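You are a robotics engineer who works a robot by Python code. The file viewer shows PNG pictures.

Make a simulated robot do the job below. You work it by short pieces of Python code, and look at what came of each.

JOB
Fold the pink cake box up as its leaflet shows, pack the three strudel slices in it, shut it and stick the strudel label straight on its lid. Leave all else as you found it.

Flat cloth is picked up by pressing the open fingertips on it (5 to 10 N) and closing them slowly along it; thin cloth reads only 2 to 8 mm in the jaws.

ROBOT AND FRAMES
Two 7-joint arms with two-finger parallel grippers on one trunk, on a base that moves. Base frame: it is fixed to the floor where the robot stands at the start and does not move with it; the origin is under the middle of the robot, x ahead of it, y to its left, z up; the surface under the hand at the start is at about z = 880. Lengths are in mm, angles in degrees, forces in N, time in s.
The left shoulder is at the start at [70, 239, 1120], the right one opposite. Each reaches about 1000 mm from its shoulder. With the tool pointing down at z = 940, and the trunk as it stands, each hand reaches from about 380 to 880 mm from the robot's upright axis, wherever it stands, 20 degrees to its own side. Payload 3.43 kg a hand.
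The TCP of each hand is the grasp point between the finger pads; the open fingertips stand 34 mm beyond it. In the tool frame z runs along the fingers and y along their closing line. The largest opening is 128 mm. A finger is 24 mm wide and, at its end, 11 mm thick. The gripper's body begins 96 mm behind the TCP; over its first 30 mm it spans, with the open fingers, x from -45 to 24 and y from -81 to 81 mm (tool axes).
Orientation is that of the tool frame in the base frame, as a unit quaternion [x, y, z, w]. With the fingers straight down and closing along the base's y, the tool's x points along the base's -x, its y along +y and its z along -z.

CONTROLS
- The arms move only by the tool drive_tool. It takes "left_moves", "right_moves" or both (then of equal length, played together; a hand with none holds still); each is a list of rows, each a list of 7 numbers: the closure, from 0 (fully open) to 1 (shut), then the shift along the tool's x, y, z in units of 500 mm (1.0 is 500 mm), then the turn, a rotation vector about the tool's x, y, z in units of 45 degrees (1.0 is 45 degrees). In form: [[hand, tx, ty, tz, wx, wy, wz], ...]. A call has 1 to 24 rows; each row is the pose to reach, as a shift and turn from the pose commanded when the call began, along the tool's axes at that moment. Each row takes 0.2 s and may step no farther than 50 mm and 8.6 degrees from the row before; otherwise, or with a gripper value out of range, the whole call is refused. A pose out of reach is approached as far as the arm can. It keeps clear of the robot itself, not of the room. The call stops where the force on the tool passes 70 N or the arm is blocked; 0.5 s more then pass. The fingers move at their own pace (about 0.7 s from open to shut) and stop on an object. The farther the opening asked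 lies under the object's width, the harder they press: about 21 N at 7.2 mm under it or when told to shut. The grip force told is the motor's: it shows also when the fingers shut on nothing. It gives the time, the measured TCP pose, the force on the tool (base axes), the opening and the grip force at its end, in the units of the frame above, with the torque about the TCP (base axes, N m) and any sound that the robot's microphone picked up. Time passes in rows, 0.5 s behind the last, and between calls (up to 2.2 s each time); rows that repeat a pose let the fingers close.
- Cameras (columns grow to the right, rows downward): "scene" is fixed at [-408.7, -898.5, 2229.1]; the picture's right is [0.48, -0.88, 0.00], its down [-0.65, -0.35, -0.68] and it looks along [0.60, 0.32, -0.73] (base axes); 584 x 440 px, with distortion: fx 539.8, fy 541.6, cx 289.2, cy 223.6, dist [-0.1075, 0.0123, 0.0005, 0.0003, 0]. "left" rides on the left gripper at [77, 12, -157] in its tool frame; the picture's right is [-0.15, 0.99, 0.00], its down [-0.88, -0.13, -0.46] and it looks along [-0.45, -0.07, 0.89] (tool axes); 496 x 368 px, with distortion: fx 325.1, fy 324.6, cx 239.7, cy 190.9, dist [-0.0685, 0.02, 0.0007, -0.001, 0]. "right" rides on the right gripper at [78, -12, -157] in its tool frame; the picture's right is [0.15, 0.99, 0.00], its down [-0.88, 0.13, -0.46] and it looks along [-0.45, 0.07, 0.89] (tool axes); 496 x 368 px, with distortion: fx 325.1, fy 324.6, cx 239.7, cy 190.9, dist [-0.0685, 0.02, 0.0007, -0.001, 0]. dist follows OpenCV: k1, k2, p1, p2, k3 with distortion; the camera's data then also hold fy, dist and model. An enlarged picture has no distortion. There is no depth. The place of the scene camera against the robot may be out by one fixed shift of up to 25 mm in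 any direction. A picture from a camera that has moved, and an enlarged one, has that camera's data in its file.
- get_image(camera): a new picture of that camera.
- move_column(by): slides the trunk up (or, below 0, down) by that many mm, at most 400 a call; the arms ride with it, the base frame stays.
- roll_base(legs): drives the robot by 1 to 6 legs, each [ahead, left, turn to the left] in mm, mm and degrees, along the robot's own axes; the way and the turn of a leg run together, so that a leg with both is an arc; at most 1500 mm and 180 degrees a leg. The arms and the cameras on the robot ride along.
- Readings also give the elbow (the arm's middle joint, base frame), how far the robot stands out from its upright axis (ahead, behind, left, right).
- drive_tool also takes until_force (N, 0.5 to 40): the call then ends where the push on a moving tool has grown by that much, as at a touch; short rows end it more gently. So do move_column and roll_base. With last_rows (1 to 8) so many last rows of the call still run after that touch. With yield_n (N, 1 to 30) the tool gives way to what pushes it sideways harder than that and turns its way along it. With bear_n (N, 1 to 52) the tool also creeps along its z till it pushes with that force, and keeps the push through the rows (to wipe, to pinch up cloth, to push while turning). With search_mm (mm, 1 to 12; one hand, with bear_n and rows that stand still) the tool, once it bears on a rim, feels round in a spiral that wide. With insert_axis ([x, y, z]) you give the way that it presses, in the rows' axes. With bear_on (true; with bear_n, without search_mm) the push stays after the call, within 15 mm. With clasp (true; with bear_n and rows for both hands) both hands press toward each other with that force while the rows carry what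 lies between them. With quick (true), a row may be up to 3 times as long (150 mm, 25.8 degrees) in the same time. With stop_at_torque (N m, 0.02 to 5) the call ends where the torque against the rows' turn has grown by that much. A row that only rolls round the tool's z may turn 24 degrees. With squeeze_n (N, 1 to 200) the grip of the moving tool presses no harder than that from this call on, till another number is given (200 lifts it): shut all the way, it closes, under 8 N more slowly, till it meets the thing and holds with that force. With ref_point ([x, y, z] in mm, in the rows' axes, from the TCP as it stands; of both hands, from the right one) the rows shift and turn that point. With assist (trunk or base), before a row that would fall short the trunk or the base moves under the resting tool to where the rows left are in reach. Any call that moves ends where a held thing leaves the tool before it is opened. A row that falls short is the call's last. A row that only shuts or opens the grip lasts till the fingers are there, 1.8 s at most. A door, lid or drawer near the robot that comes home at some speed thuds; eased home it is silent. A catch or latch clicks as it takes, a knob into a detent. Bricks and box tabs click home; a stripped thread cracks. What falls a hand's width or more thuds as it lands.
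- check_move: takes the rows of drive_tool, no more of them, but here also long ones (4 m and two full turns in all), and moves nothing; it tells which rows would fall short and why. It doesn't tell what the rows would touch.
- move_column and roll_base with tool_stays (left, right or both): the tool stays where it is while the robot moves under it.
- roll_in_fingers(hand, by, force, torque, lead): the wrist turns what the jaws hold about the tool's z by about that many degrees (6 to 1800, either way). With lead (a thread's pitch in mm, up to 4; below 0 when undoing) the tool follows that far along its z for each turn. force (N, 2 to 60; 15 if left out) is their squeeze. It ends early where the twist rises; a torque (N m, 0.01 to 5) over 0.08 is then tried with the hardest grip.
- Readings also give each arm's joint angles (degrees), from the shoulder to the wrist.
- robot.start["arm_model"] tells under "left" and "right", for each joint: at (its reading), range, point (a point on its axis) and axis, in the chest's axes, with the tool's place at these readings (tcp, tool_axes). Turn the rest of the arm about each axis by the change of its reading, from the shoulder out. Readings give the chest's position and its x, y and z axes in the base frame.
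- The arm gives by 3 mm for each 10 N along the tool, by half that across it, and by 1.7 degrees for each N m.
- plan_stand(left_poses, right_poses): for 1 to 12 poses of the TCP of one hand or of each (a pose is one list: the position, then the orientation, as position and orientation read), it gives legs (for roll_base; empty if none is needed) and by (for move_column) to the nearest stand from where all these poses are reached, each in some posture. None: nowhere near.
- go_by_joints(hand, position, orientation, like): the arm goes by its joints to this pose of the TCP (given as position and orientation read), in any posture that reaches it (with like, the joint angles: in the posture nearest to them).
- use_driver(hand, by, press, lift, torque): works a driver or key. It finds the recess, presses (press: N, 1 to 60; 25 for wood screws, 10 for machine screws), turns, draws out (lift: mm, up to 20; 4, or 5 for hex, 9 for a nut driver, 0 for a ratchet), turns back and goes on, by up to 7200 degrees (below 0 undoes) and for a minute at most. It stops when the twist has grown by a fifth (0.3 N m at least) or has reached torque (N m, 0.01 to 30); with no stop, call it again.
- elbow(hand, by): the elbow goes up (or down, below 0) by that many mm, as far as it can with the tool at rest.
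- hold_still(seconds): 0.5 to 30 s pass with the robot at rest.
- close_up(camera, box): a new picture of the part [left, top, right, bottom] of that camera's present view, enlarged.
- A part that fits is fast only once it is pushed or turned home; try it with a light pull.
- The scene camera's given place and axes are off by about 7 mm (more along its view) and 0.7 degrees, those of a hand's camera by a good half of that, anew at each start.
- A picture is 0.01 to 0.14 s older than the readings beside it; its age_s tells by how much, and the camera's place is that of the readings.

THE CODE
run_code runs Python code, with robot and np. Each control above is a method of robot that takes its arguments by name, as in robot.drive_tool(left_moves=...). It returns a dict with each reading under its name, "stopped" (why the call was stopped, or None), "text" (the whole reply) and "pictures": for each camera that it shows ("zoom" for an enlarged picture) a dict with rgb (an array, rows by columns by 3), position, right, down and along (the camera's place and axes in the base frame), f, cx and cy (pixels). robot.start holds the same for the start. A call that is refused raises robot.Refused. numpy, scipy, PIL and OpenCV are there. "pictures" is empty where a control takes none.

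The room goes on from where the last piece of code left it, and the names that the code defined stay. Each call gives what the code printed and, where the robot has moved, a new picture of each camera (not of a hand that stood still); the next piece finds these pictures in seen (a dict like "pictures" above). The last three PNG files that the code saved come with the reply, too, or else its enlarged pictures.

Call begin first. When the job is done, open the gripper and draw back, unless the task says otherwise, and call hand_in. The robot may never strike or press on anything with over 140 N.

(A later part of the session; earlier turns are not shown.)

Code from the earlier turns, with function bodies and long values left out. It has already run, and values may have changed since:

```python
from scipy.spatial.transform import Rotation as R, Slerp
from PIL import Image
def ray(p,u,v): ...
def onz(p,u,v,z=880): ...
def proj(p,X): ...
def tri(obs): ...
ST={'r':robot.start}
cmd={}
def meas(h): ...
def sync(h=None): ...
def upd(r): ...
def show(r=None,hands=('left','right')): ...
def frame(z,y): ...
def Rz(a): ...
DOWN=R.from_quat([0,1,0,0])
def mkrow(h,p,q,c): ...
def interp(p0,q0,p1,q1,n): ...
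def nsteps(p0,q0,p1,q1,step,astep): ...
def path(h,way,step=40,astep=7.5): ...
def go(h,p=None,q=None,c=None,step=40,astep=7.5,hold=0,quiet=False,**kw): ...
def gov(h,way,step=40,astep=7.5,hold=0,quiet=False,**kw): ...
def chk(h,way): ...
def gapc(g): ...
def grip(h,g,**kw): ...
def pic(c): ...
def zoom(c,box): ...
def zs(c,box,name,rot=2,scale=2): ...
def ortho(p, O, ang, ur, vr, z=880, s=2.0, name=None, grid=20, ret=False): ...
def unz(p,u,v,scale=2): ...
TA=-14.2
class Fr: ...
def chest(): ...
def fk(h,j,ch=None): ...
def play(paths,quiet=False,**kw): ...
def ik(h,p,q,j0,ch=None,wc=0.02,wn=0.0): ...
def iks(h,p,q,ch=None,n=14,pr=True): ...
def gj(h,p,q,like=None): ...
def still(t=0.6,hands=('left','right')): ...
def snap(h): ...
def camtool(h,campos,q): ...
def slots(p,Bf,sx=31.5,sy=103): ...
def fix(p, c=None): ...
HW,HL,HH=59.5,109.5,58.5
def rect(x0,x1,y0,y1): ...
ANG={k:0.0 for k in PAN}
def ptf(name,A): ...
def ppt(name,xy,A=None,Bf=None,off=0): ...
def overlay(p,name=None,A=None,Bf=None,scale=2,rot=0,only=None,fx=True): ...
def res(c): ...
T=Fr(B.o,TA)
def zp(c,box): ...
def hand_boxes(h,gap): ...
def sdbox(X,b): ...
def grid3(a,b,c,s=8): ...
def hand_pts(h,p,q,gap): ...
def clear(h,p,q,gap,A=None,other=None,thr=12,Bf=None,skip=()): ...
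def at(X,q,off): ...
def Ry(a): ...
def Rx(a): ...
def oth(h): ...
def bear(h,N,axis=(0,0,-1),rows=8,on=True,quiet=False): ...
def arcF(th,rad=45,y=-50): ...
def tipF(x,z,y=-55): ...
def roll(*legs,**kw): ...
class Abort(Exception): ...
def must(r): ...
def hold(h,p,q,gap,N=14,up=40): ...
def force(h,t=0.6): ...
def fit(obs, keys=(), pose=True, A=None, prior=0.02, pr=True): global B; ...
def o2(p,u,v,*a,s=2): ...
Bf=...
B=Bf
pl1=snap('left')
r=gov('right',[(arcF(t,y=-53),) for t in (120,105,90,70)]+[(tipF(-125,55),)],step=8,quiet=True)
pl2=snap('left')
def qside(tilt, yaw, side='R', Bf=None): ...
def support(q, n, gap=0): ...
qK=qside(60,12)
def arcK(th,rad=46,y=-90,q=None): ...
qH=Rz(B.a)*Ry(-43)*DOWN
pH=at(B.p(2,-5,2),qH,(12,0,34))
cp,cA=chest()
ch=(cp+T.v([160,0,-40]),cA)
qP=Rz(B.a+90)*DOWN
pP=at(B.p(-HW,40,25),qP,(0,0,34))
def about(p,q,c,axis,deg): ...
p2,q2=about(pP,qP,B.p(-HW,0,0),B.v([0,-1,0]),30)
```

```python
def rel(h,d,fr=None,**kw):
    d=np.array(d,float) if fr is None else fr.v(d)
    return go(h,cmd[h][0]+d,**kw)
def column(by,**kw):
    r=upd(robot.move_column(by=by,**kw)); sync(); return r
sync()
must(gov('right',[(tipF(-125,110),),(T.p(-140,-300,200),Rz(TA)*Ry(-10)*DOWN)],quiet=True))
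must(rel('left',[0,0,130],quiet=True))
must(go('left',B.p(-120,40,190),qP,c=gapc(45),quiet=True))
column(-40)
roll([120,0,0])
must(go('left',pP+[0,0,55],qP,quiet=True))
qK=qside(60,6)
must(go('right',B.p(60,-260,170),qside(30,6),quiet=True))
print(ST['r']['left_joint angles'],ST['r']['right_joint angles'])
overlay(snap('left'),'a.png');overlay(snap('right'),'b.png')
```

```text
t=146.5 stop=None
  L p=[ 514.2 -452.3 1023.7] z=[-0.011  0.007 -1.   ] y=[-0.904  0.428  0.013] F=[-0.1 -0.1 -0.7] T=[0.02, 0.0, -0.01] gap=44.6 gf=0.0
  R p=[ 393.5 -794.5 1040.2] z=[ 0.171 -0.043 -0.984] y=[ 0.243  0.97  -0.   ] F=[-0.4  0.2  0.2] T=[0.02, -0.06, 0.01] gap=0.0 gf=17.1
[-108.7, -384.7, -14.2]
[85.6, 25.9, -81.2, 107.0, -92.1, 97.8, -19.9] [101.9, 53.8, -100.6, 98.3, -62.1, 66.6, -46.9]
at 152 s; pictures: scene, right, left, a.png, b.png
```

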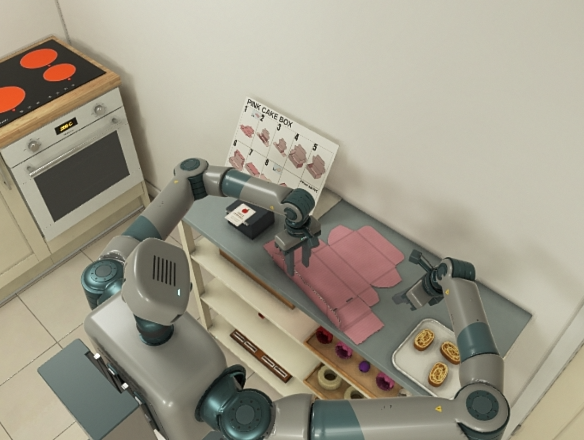

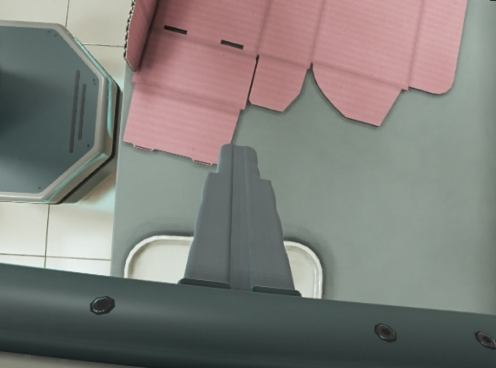

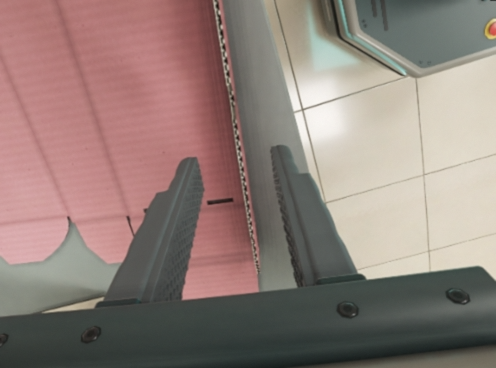

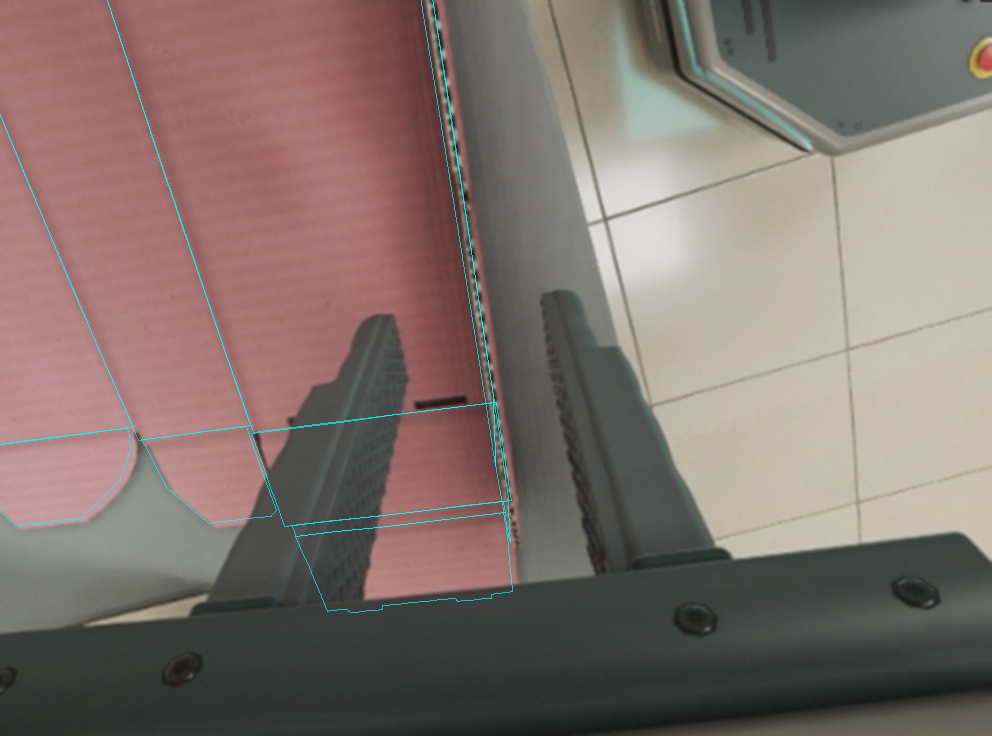

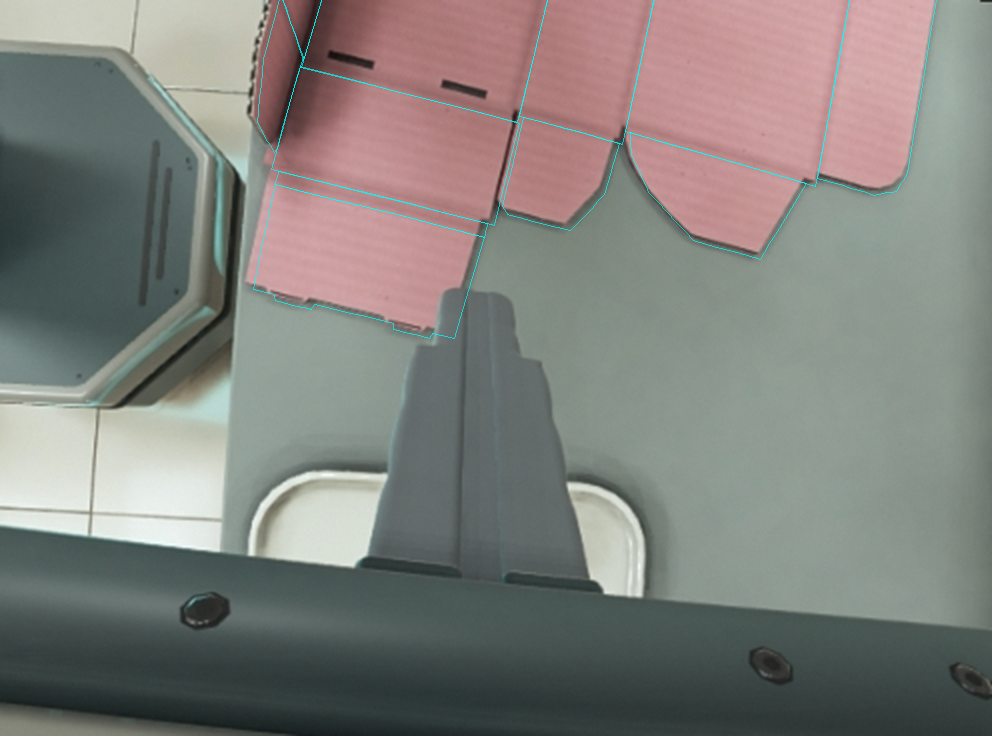

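```python
pl=snap('left');pr=snap('right')
B,_=fit([o2(pl,440,402,'base',-31.35,102.65,1),o2(pr,351,60,'base',-31.35,-102.65,1),o2(pr,464,89,'base',31.35,-102.65,1),o2(pr,759,254,'dR',208,-148,1),o2(pl,20,528,'dL',208,148,1)])
qP=Rz(B.a+90)*DOWN; pP=at(B.p(-HW,40,25),qP,(0,0,34))
must(go('left',pP,qP,step=10,until_force=4,quiet=True))
go('left',c=1.0,hold=3,squeeze_n=15)
cF=B.p(-HW,0,0); axF=B.v([0,-1,0])
way=[about(pP+[0,0,2],qP,cF,axF,a) for a in (0,8,16,24,31)]
must(gov('left',way,step=10,astep=4,hold=3)); print(ST['r']['left_joint angles'])
class Fr3(Fr):
    def __init__(s,o,Rm,a=0): s.o=np.array(o,float); s.R=Rm; s.a=a
def tilted(a,dz=2):
    o,Rm=about(B.o+[0,0,dz],B.R,cF,axF,a); return Fr3(o,Rm,B.a)
overlay(snap('right'),'a.png',dict(ANG,F=80,K=-5),tilted(20))
overlay(zp('scene',[250,195,420,350]),'b.png',dict(ANG,F=80,K=-5),tilted(20))
```

```text
pose T [ 1.1 -0.1  0. ] ang -10.5 {} res [0.5 0.5 1.2 1.5 0.5]
t=156.4 stop=None
  L p=[ 452.9 -447.7  937.7] z=[ 0.001  0.003 -1.   ] y=[-0.908  0.419  0.001] F=[ 0.6 -0.1 -0.2] T=[-0.03, -0.01, -0.02] gap=2.8 gf=12.5
  left joints allow a turn about the tool's z of: [150.0, -190.0]
t=159.2 stop=None
  L p=[ 425.7 -434.7  930.3] z=[ 0.47  -0.211 -0.857] y=[-0.779  0.357 -0.515] F=[0.1 0.3 0.4] T=[0.08, 0.06, 0.0] gap=2.8 gf=12.3
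  left joints allow a turn about the tool's z of: [210.0, -200.0]
[77.1, 32.3, -90.5, 134.1, -134.3, 92.7, -0.1]
at 159 s; pictures: scene, left, a.png, b.png
```

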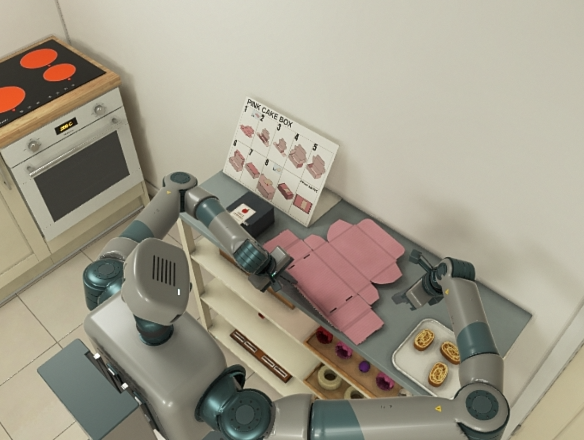

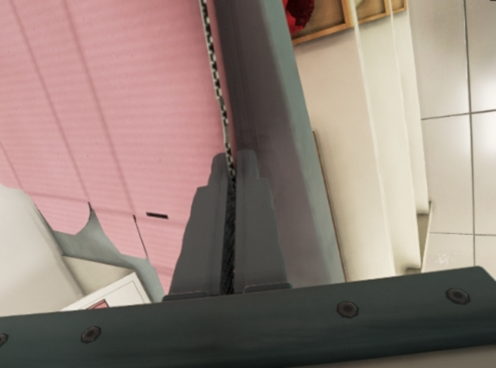

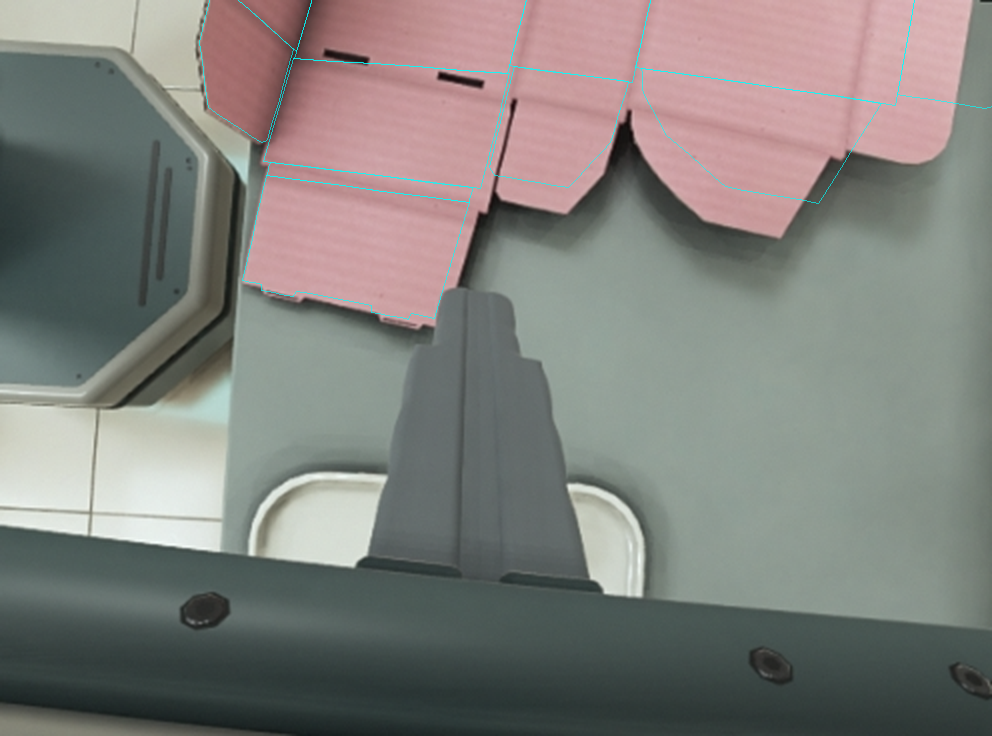

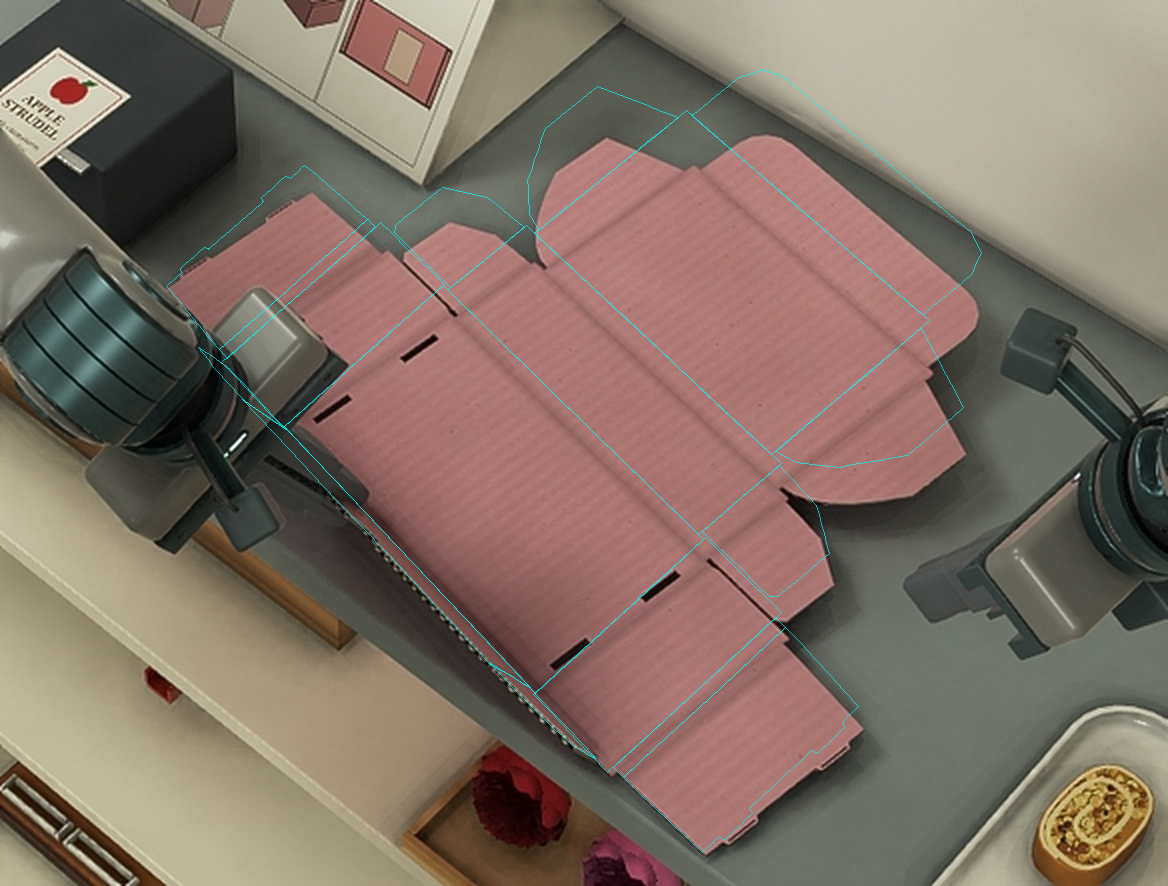

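```python
pr=fix(snap('right')); ps=fix(zp('scene',[250,195,420,350]))
def t2(*obs,fr=None):
    X,e=tri([(p,(u+.5)/2-.5,(v+.5)/2-.5) for p,u,v in obs]); return (fr or B).inv(X),e
print('slotB',t2((pr,461,79),(ps,660,586)));print('slotF',t2((pr,346,56),(ps,570,654)))
print('dust',t2((pr,780,238),(ps,964,454)));print('ear',t2((pr,567,214),(ps,833,585)));print('lidc',t2((pr,845,161),(ps,933,373)))
must(rel('left',[0,0,45],step=10,hold=3))
overlay(snap('right'),'a.png',dict(ANG,F=66,K=-5),tilted(7,47))
overlay(zp('scene',[250,195,420,350]),'b.png',dict(ANG,F=66,K=-5),tilted(7,47))
```

```text
slotB (array([  28.3, -103.6,   14.9]), array([0.3, 0.3]))
slotF (array([ -33.4, -104.1,    8.2]), array([0.4, 0.4]))
dust (array([ 203.7, -148.3,   34.6]), array([0.2, 0.2]))
ear (array([  97.5, -161.1,   20.6]), array([0.2, 0.2]))
lidc (array([235.6, -93.8,  25.7]), array([0.1, 0.1]))
t=161.1 stop=None
  L p=[ 424.6 -433.8  976. ] z=[ 0.471 -0.215 -0.856] y=[-0.779  0.355 -0.517] F=[ 0.   0.2 -0.6] T=[0.08, 0.05, 0.02] gap=2.8 gf=12.4
  left joints allow a turn about the tool's z of: [210.0, -190.0]
at 161 s; pictures: scene, left, a.png, b.png
```

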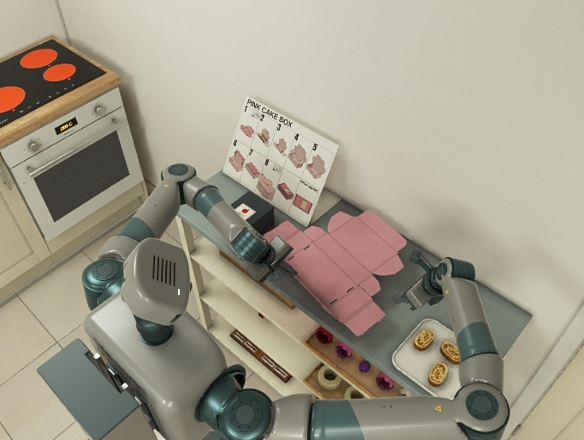

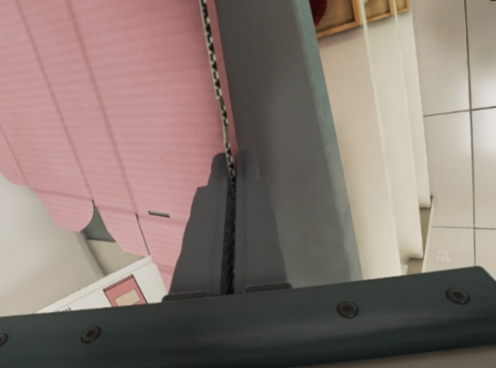

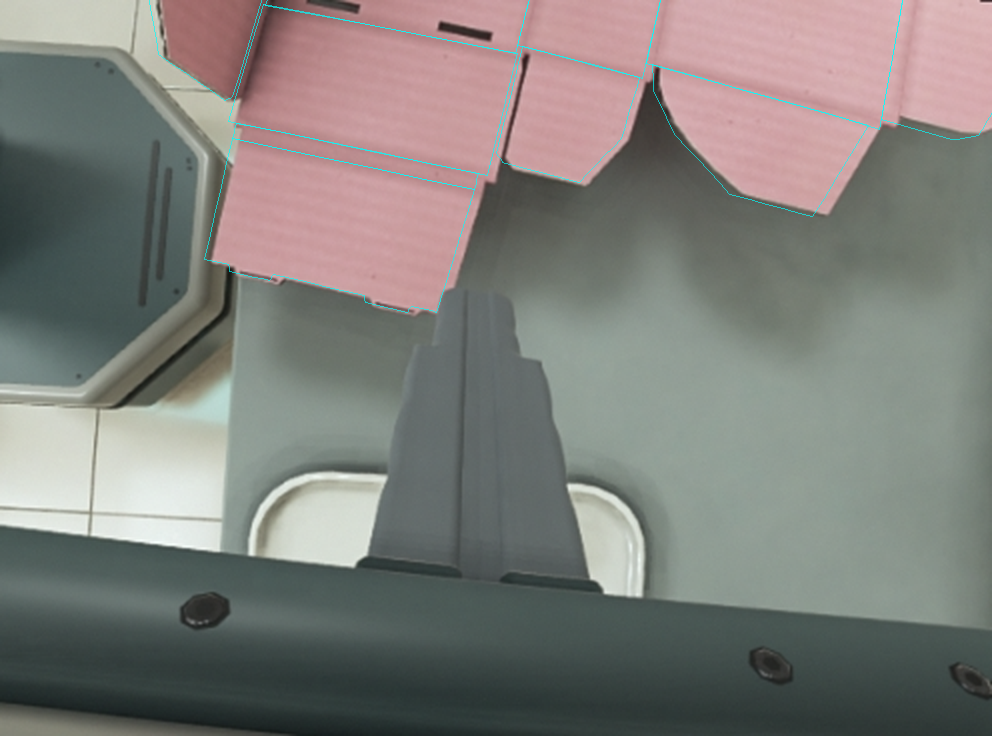

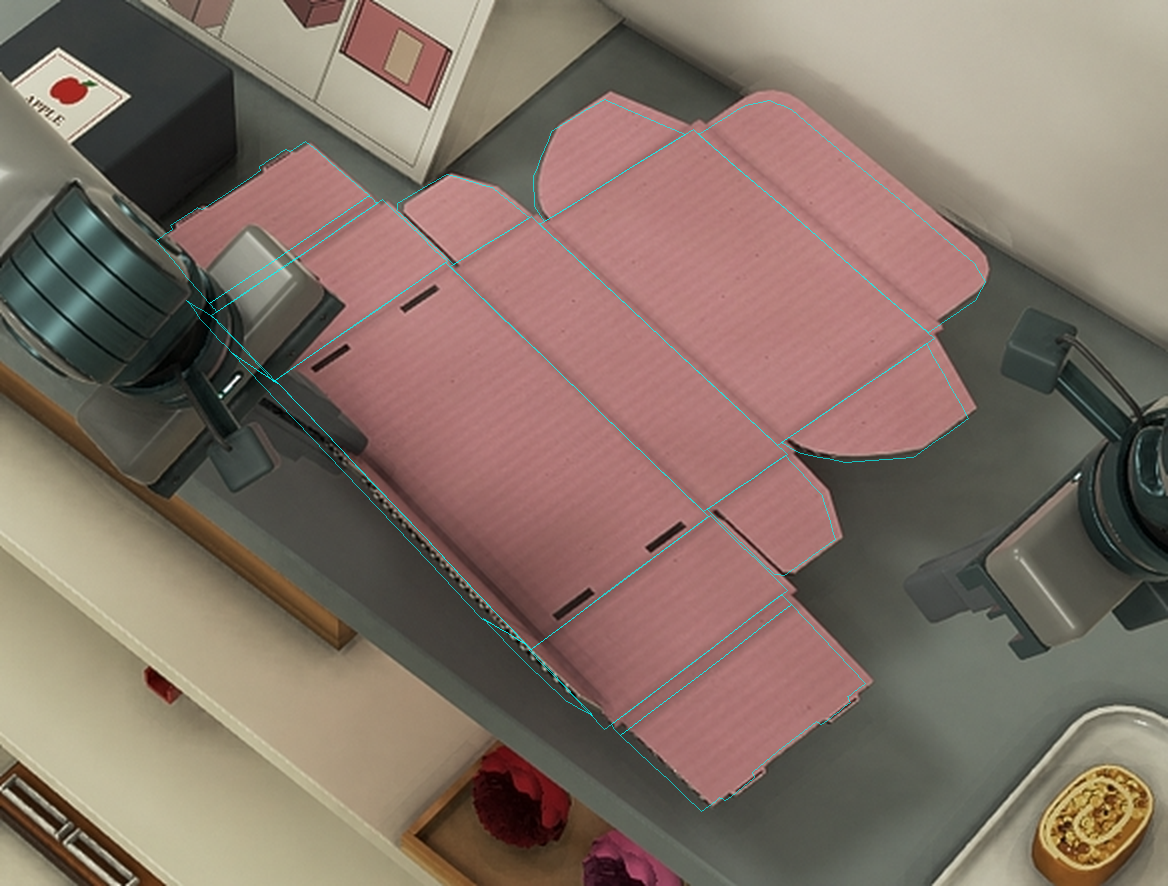

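```python
qK=qside(64,16)
def tipK(x,y,z,q=None): return at(B.p(x,y,z),q or qK,(0,0,34))
way=[(tipK(140,-200,110),qK),(tipK(140,-190,16),qK),(tipK(121,-95,16),qK)]
for w in way: print(clear('right',w[0],w[1],0,dict(ANG,F=66,K=-3),oth('right'),Bf=tilted(7,47)))
r=chk('right',way)
if 'every row is in reach' in r['text']:
    must(gov('right',way[:1],quiet=True)); must(gov('right',way[1:],step=10,until_force=3)); print(ST['r']['right_joint angles'])
```

```text
[]
['table/tip+ 5', 'table/tip- 6', 'tray/body 1', 'tray/fin- 14']
['dR/fin+ 10', 'table/tip+ 5', 'table/tip- 5', 'tray/body 22']
every row is in reach
t=170.8 stop=None
  R p=[ 555.2 -673.3  911.6] z=[ 0.133  0.889 -0.438] y=[ 0.989 -0.147  0.001] F=[-0.7 -2.   0.3] T=[0.0, -0.02, 0.01] gap=0.0 gf=16.4
  right joints allow a turn about the tool's z of: [290.0, -90.0]
[69.8, 33.5, -83.6, 60.1, -35.4, 65.4, -92.7]
at 171 s; pictures: scene, right
```

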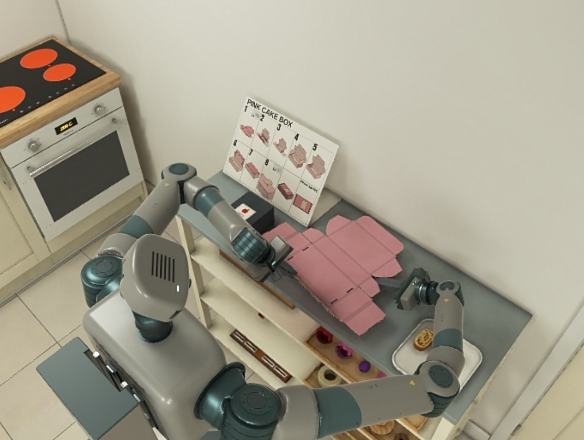

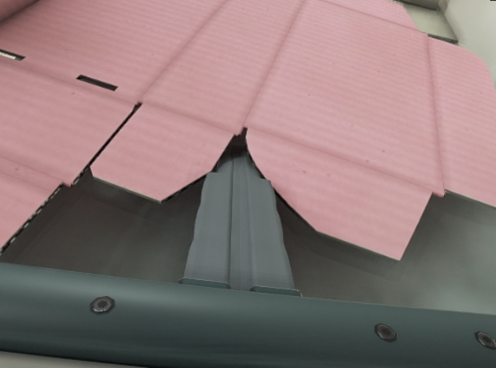

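```python
must(go('right',tipK(117,-80,15),step=8,until_force=4,quiet=True))
way=[about(pP+[0,0,1],qP,cF,axF,a) for a in (31,22,15)]
must(gov('left',way,step=10,astep=4,hold=2))
go('left',c=gapc(45),hold=3,quiet=True)
must(rel('left',cmd['left'][1].apply([0,0,-70]),step=20))
overlay(snap('right'),'a.png',dict(ANG,F=90,K=0),tilted(10,0))
overlay(zp('scene',[250,195,420,350]),'b.png',dict(ANG,F=90,K=0),tilted(10,0))
```

```text
Traceback (most recent call last):
  File "code34", line 2, in <module>
    must(go('right',tipK(117,-80,15),step=8,until_force=4,quiet=True))
    ~~~~^^^^^^^^^^^^^^^^^^^^^^^^^^^^^^^^^^^^^^^^^^^^^^^^^^^^^^^^^^^^^^
  File "code24", line 4, in must
    if r['bad']: raise Abort(r['text'][-400:])
                 ^^^^^^^^^^^^^^^^^^^^^^^^^^^^^
Abort: up): [-705.0, 235.0]
robot x, y, heading: [-108.7, -384.7, -14.2]
stands out: [792.0, 299.0, 508.0, 520.0]
chest position: [-102.6, -386.7, 1224.8]
chest axes: [[0.9694, -0.2454, -0.0046], [0.2454, 0.9694, 0.0004], [0.0043, -0.0015, 1.0]]
stopped in row 2 (right hand): the force on the tool changed by as much as was asked; the commanded pose now lies on the row's line, as far along as the tool got
at 172 s; pictures: scene, right
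```

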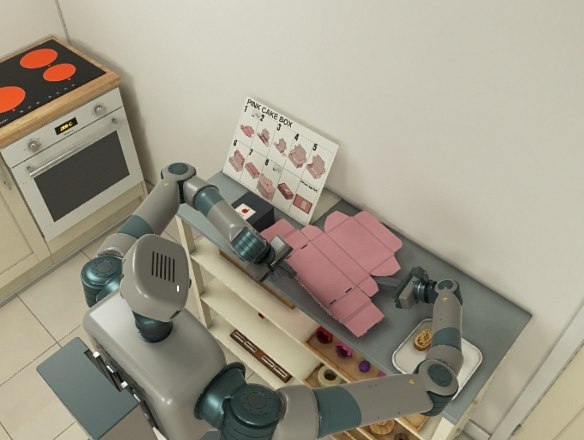

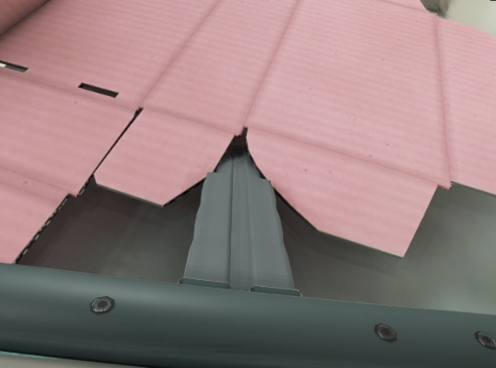

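```python
show(); print(B.inv(meas('right')[0]+meas('right')[1].apply([0,0,34])))
zs('right',[150,100,330,235],'a.png',rot=0,scale=1.6)
must(go('right',tipK(127,-115,15),step=8))
pr=snap('right'); overlay(pr,'b.png',dict(ANG,F=66,K=-5),tilted(7,47))
ps=zp('scene',[250,195,420,350]); overlay(ps,'c.png',dict(ANG,F=66,K=-5),tilted(7,47))
```

```text
t=172.1 stop=None
  L p=[ 423.  -432.5  976.3] z=[ 0.464 -0.209 -0.861] y=[-0.781  0.361 -0.509] F=[ 0.3  0.7 -1.1] T=[0.03, 0.04, -0.05] gap=2.8 gf=12.9
  R p=[ 557.8 -668.7  910.9] z=[ 0.132  0.89  -0.437] y=[ 0.989 -0.146  0.002] F=[ 0.4 -0.1 -0.4] T=[0.01, 0.0, 0.01] gap=0.0 gf=16.2
[120.8 -88.   16. ]
t=173.2 stop=None
  R p=[ 549.9 -696.   909.4] z=[ 0.133  0.888 -0.44 ] y=[ 0.989 -0.147  0.001] F=[-0.1  0.5 -0.4] T=[-0.02, -0.01, -0.01] gap=0.0 gf=16.6
  right joints allow a turn about the tool's z of: [290.0, -80.0]
at 173 s; pictures: scene, right, a.png, b.png, c.png
```

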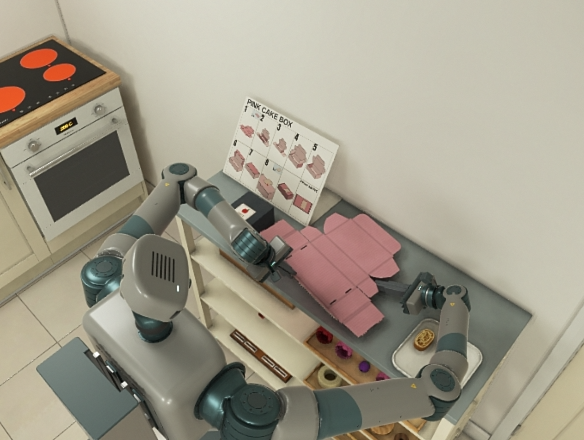

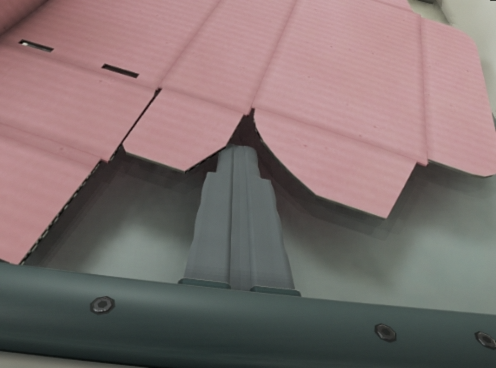

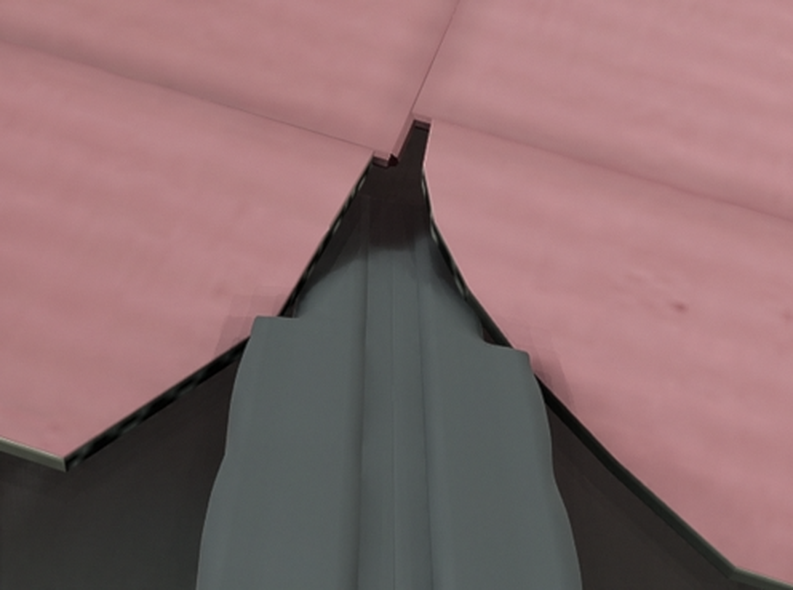

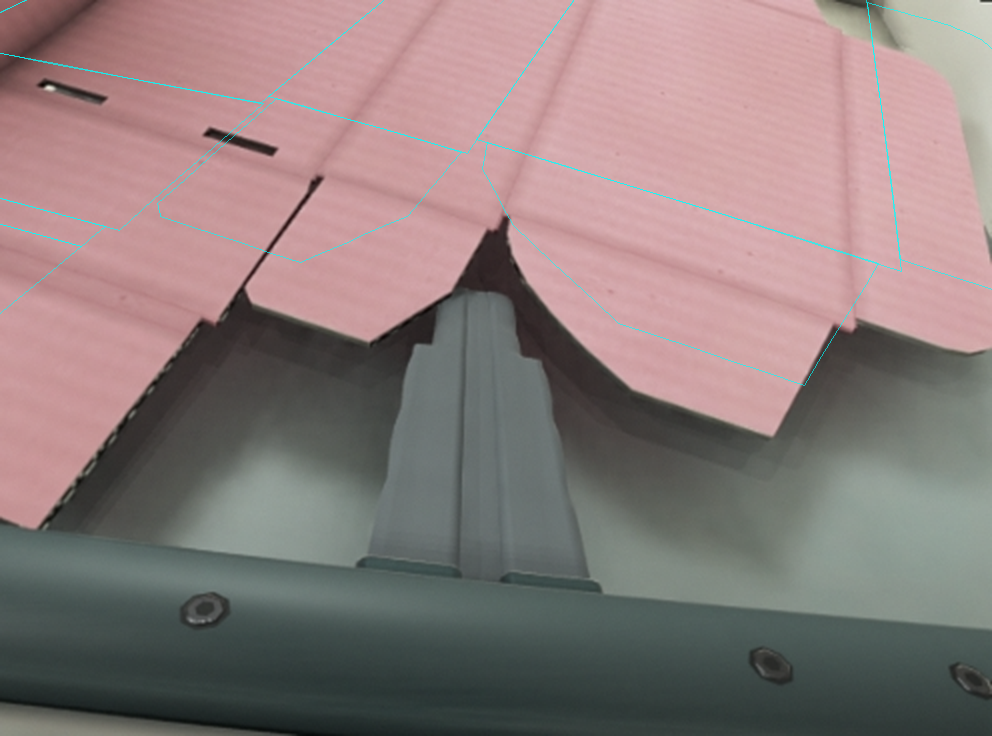

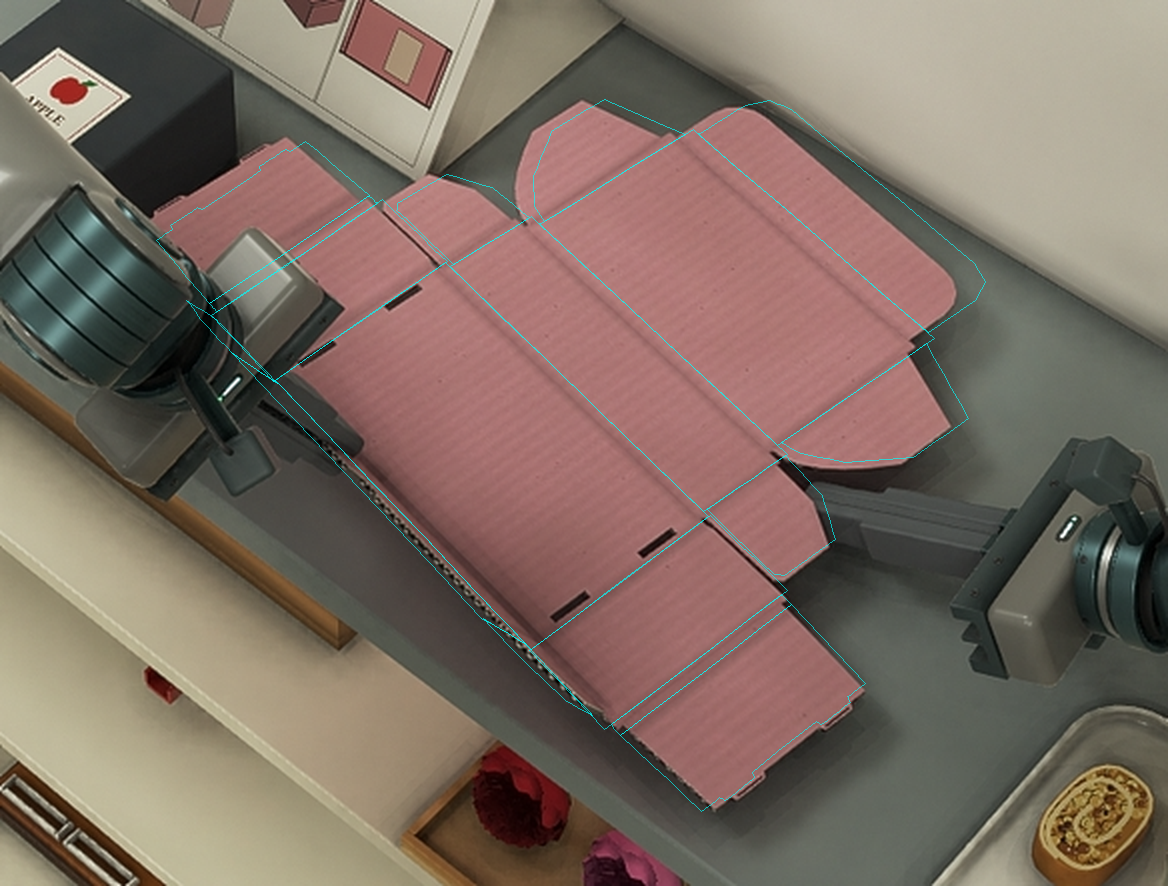

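```python
must(go('right',tipK(140,-175,45),step=10,quiet=True))
must(go('right',tipK(140,-190,70),step=15,quiet=True))
way=[about(pP+[0,0,2],qP,cF,axF,a) for a in (31,20,10,0)]
must(gov('left',way,step=10,astep=4,hold=2))
go('left',c=gapc(45),hold=3,quiet=True)
must(rel('left',[0,0,55],step=20))
pl=snap('left');pr=snap('right');ps=zp('scene',[250,195,420,350])
overlay(pl,'a.png');overlay(pr,'b.png');overlay(ps,'c.png')
```

```text
t=179.6 stop=None
  L p=[ 450.9 -445.4  940.6] z=[-0.002  0.006 -1.   ] y=[-0.914  0.406  0.004] F=[-0.5 -0.3 -0.1] T=[-0.12, -0.01, -0.04] gap=2.8 gf=13.1
  left joints allow a turn about the tool's z of: [150.0, -190.0]
t=182.0 stop=None
  L p=[ 450.4 -445.9  993.9] z=[-0.002  0.006 -1.   ] y=[-0.914  0.406  0.004] F=[-0.8  1.3  0.2] T=[-0.01, -0.02, -0.01] gap=44.5 gf=0.0
  left joints allow a turn about the tool's z of: [150.0, -190.0]
at 182 s; pictures: scene, right, left, a.png, b.png, c.png
```

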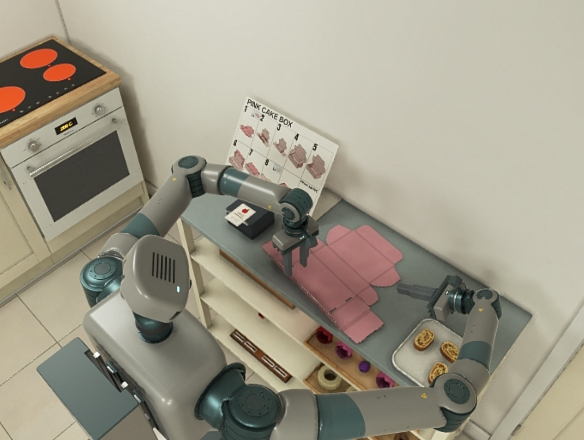

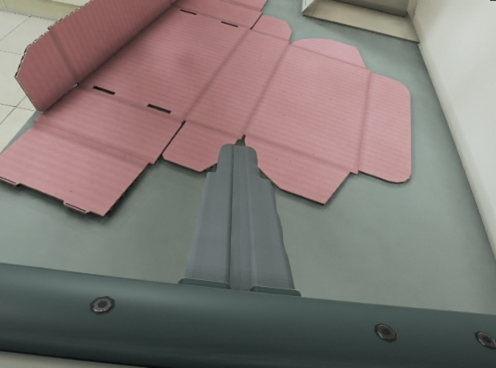

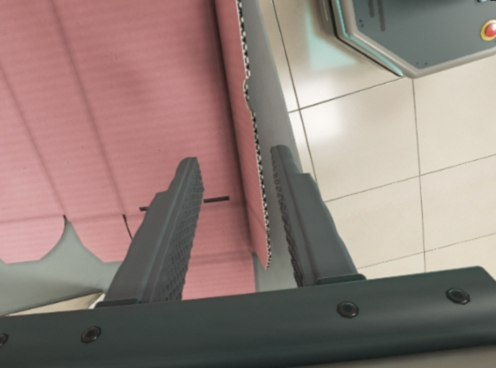

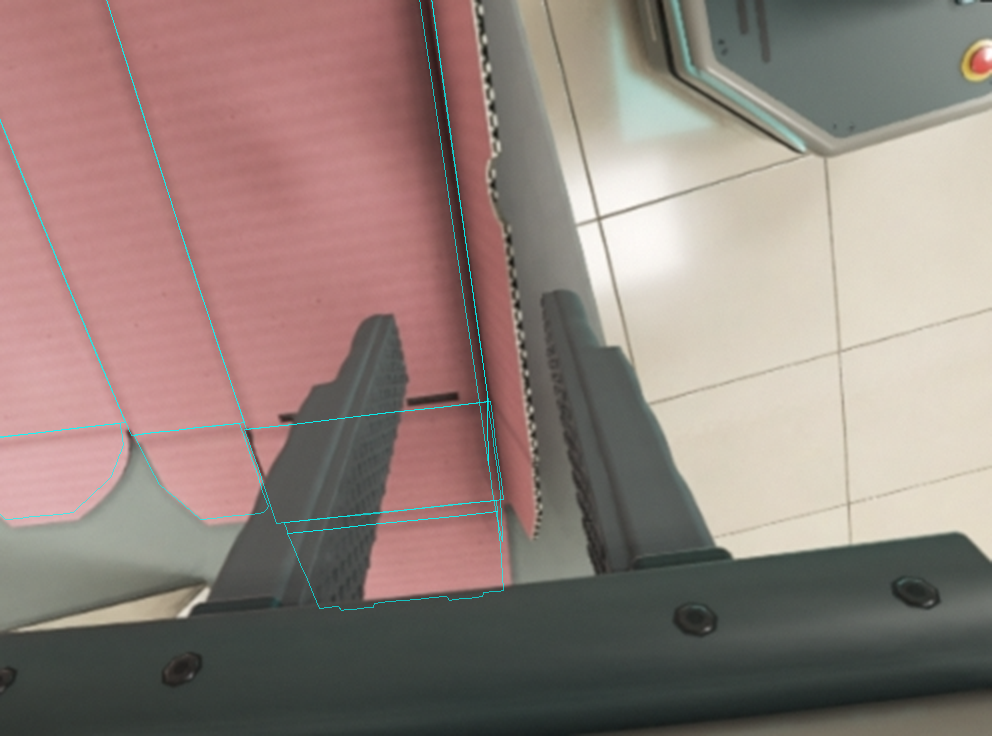

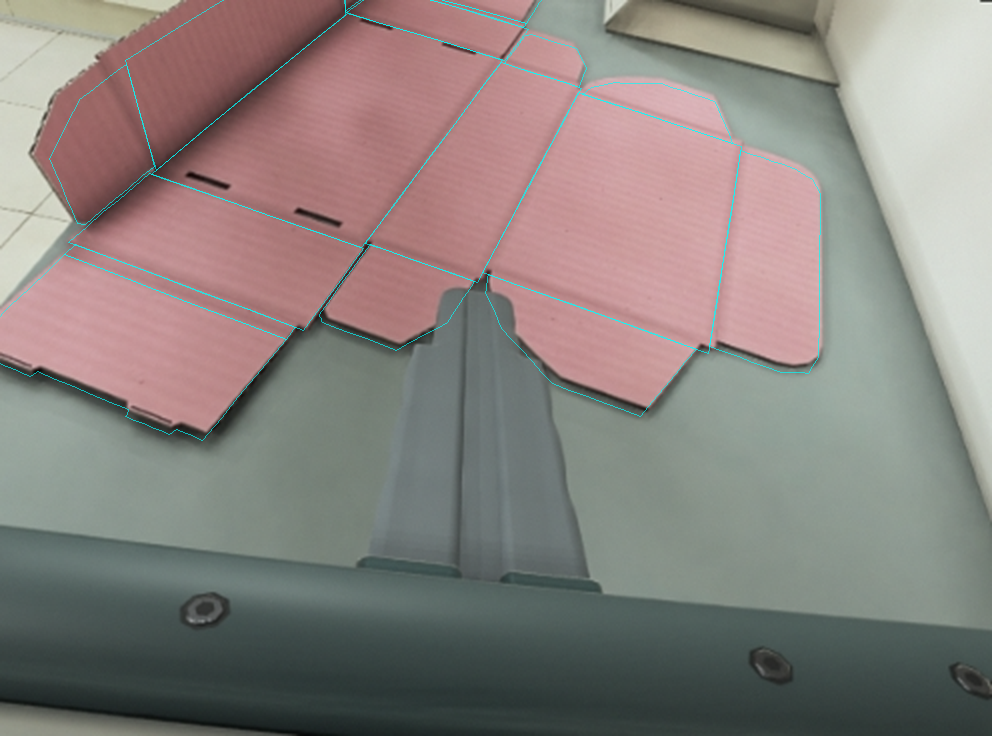

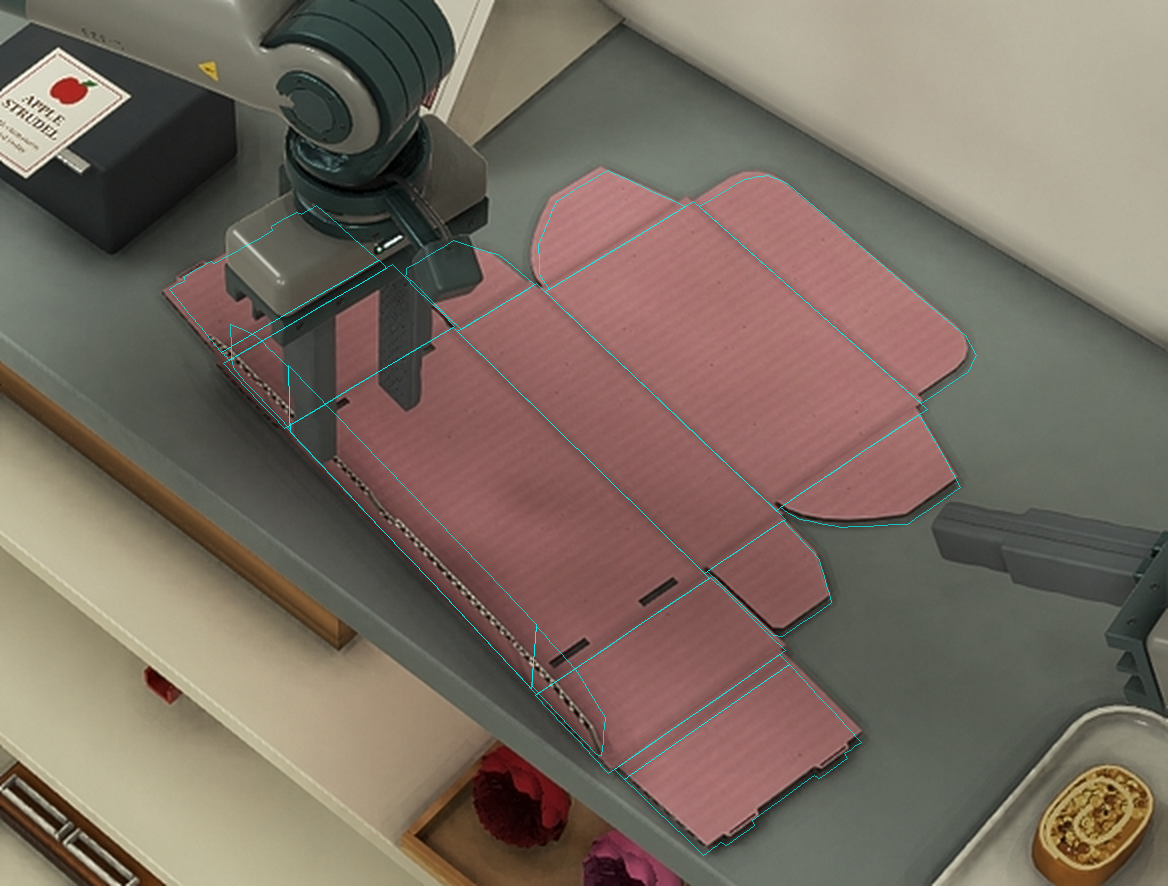

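```python
B,A=fit([o2(pl,433,399,'base',-31.35,102.65,1),o2(pr,208,181,'base',-31.35,-102.65,1),o2(pr,318,217,'base',31.35,-102.65,1),o2(pr,459,47,'base',31.35,102.65,1),o2(pr,645,407,'dR',208,-148,1),o2(ps,601,167,'dL',208,148,1),o2(pl,508,224,'F',-118,10.5),o2(pl,495,157,'F',-118,-10.5)],['F'])
ANG.update(A)
cF=B.p(-HW,0,0); axF=B.v([0,-1,0])
qP0=Rz(B.a+90)*DOWN; pP,qP=about(at(B.p(-HW,0,22),qP0,(0,0,34)),qP0,cF,axF,90-ANG['F'])
a0=90-ANG['F']
qK=qside(64,5); GK=90
def tipK(x,y,z,q=None): return at(B.p(x,y,z),q or qK,(0,-GK/2-5.5,34))
wayR=[(tipK(104,-178,30),qK),(tipK(101,-130,20),qK),(tipK(97,-85,15),qK)]
def gate(h,way,gap,A=None,Bf=None,other='auto',lim=3,skip=(),pr=True):
    ok=True
    for i,w in enumerate(way):
        c=clear(h,w[0],w[1],gap,A,oth(h) if isinstance(other,str) else other,Bf=Bf,skip=skip)
        if pr: print(' ',i,c)
        if any(float(s.split()[-1])<lim for s in c): ok=False
    r=chk(h,way); return ok and 'every row is in reach' in r['text']
print(gate('right',wayR,GK,dict(ANG,F=66,K=-3),tilted(7,64)))
print(clear('right',*wayR[-1],GK,dict(ANG,K=35)))
```

```text
pose T [0.2 2.2 0. ] ang -9.9 {'F': np.float64(75.0)} res [0.3 0.6 0.3 1.4 0.6 0.9 1.1 0.7]
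  0 ['tray/body 15']
  1 ['table/tip+ 10', 'table/tip- 10', 'tray/body 14']
  2 ['table/tip+ 4', 'table/tip- 4']
every row is in reach
True
['K/tip- -5', 'K/fin- 9', 'lid/tip- 4', 'eKR/fin- -6', 'eKR/tip- -5', 'dR/tip- 6', 'dR/fin- 8', 'table/tip+ 4', 'table/tip- 4']
at 182 s; pictures: scene
```

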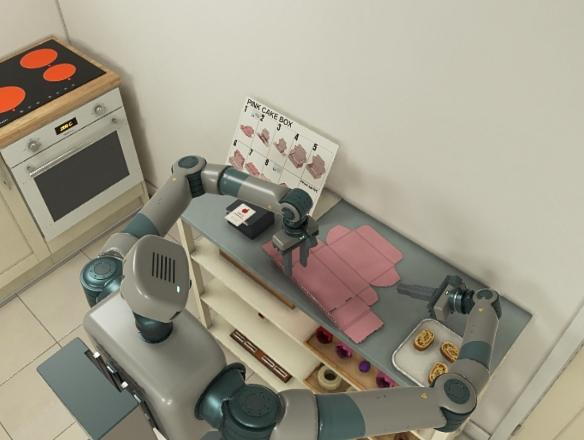

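```python
must(go('right',tipK(104,-178,70),qK,c=gapc(GK),quiet=True))
must(go('right',*wayR[0],step=15,quiet=True))
must(go('left',pP+qP.apply([0,0,-55]),qP,quiet=True))
must(go('left',pP,qP,step=10,until_force=4,quiet=True))
go('left',c=1.0,hold=2,squeeze_n=200)
way=[about(pP+[0,0,1],qP,cF,axF,a) for a in (0,8,16)]; way.append((way[-1][0]+[0,0,65],way[-1][1]))
must(gov('left',way,step=15,astep=5,hold=1))
overlay(snap('right'),'a.png',dict(ANG,F=66,K=-3),tilted(7,64))
overlay(zp('scene',[250,185,420,340]),'b.png',dict(ANG,F=66,K=-3),tilted(7,64))
```

```text
t=189.1 stop=None
  L p=[ 420.8 -472.9  936.1] z=[ 0.234 -0.098 -0.967] y=[-0.884  0.392 -0.254] F=[-0.5  0.4  1.7] T=[0.03, -0.04, -0.02] gap=2.8 gf=21.0
  left joints allow a turn about the tool's z of: [180.0, -190.0]
t=191.8 stop=None
  L p=[ 407.3 -468.7  992.5] z=[ 0.465 -0.198 -0.863] y=[-0.788  0.352 -0.505] F=[ 0.   0.  -0.9] T=[0.04, 0.08, 0.02] gap=2.8 gf=21.1
  left joints allow a turn about the tool's z of: [220.0, -180.0]
at 192 s; pictures: scene, right, left, a.png, b.png
```

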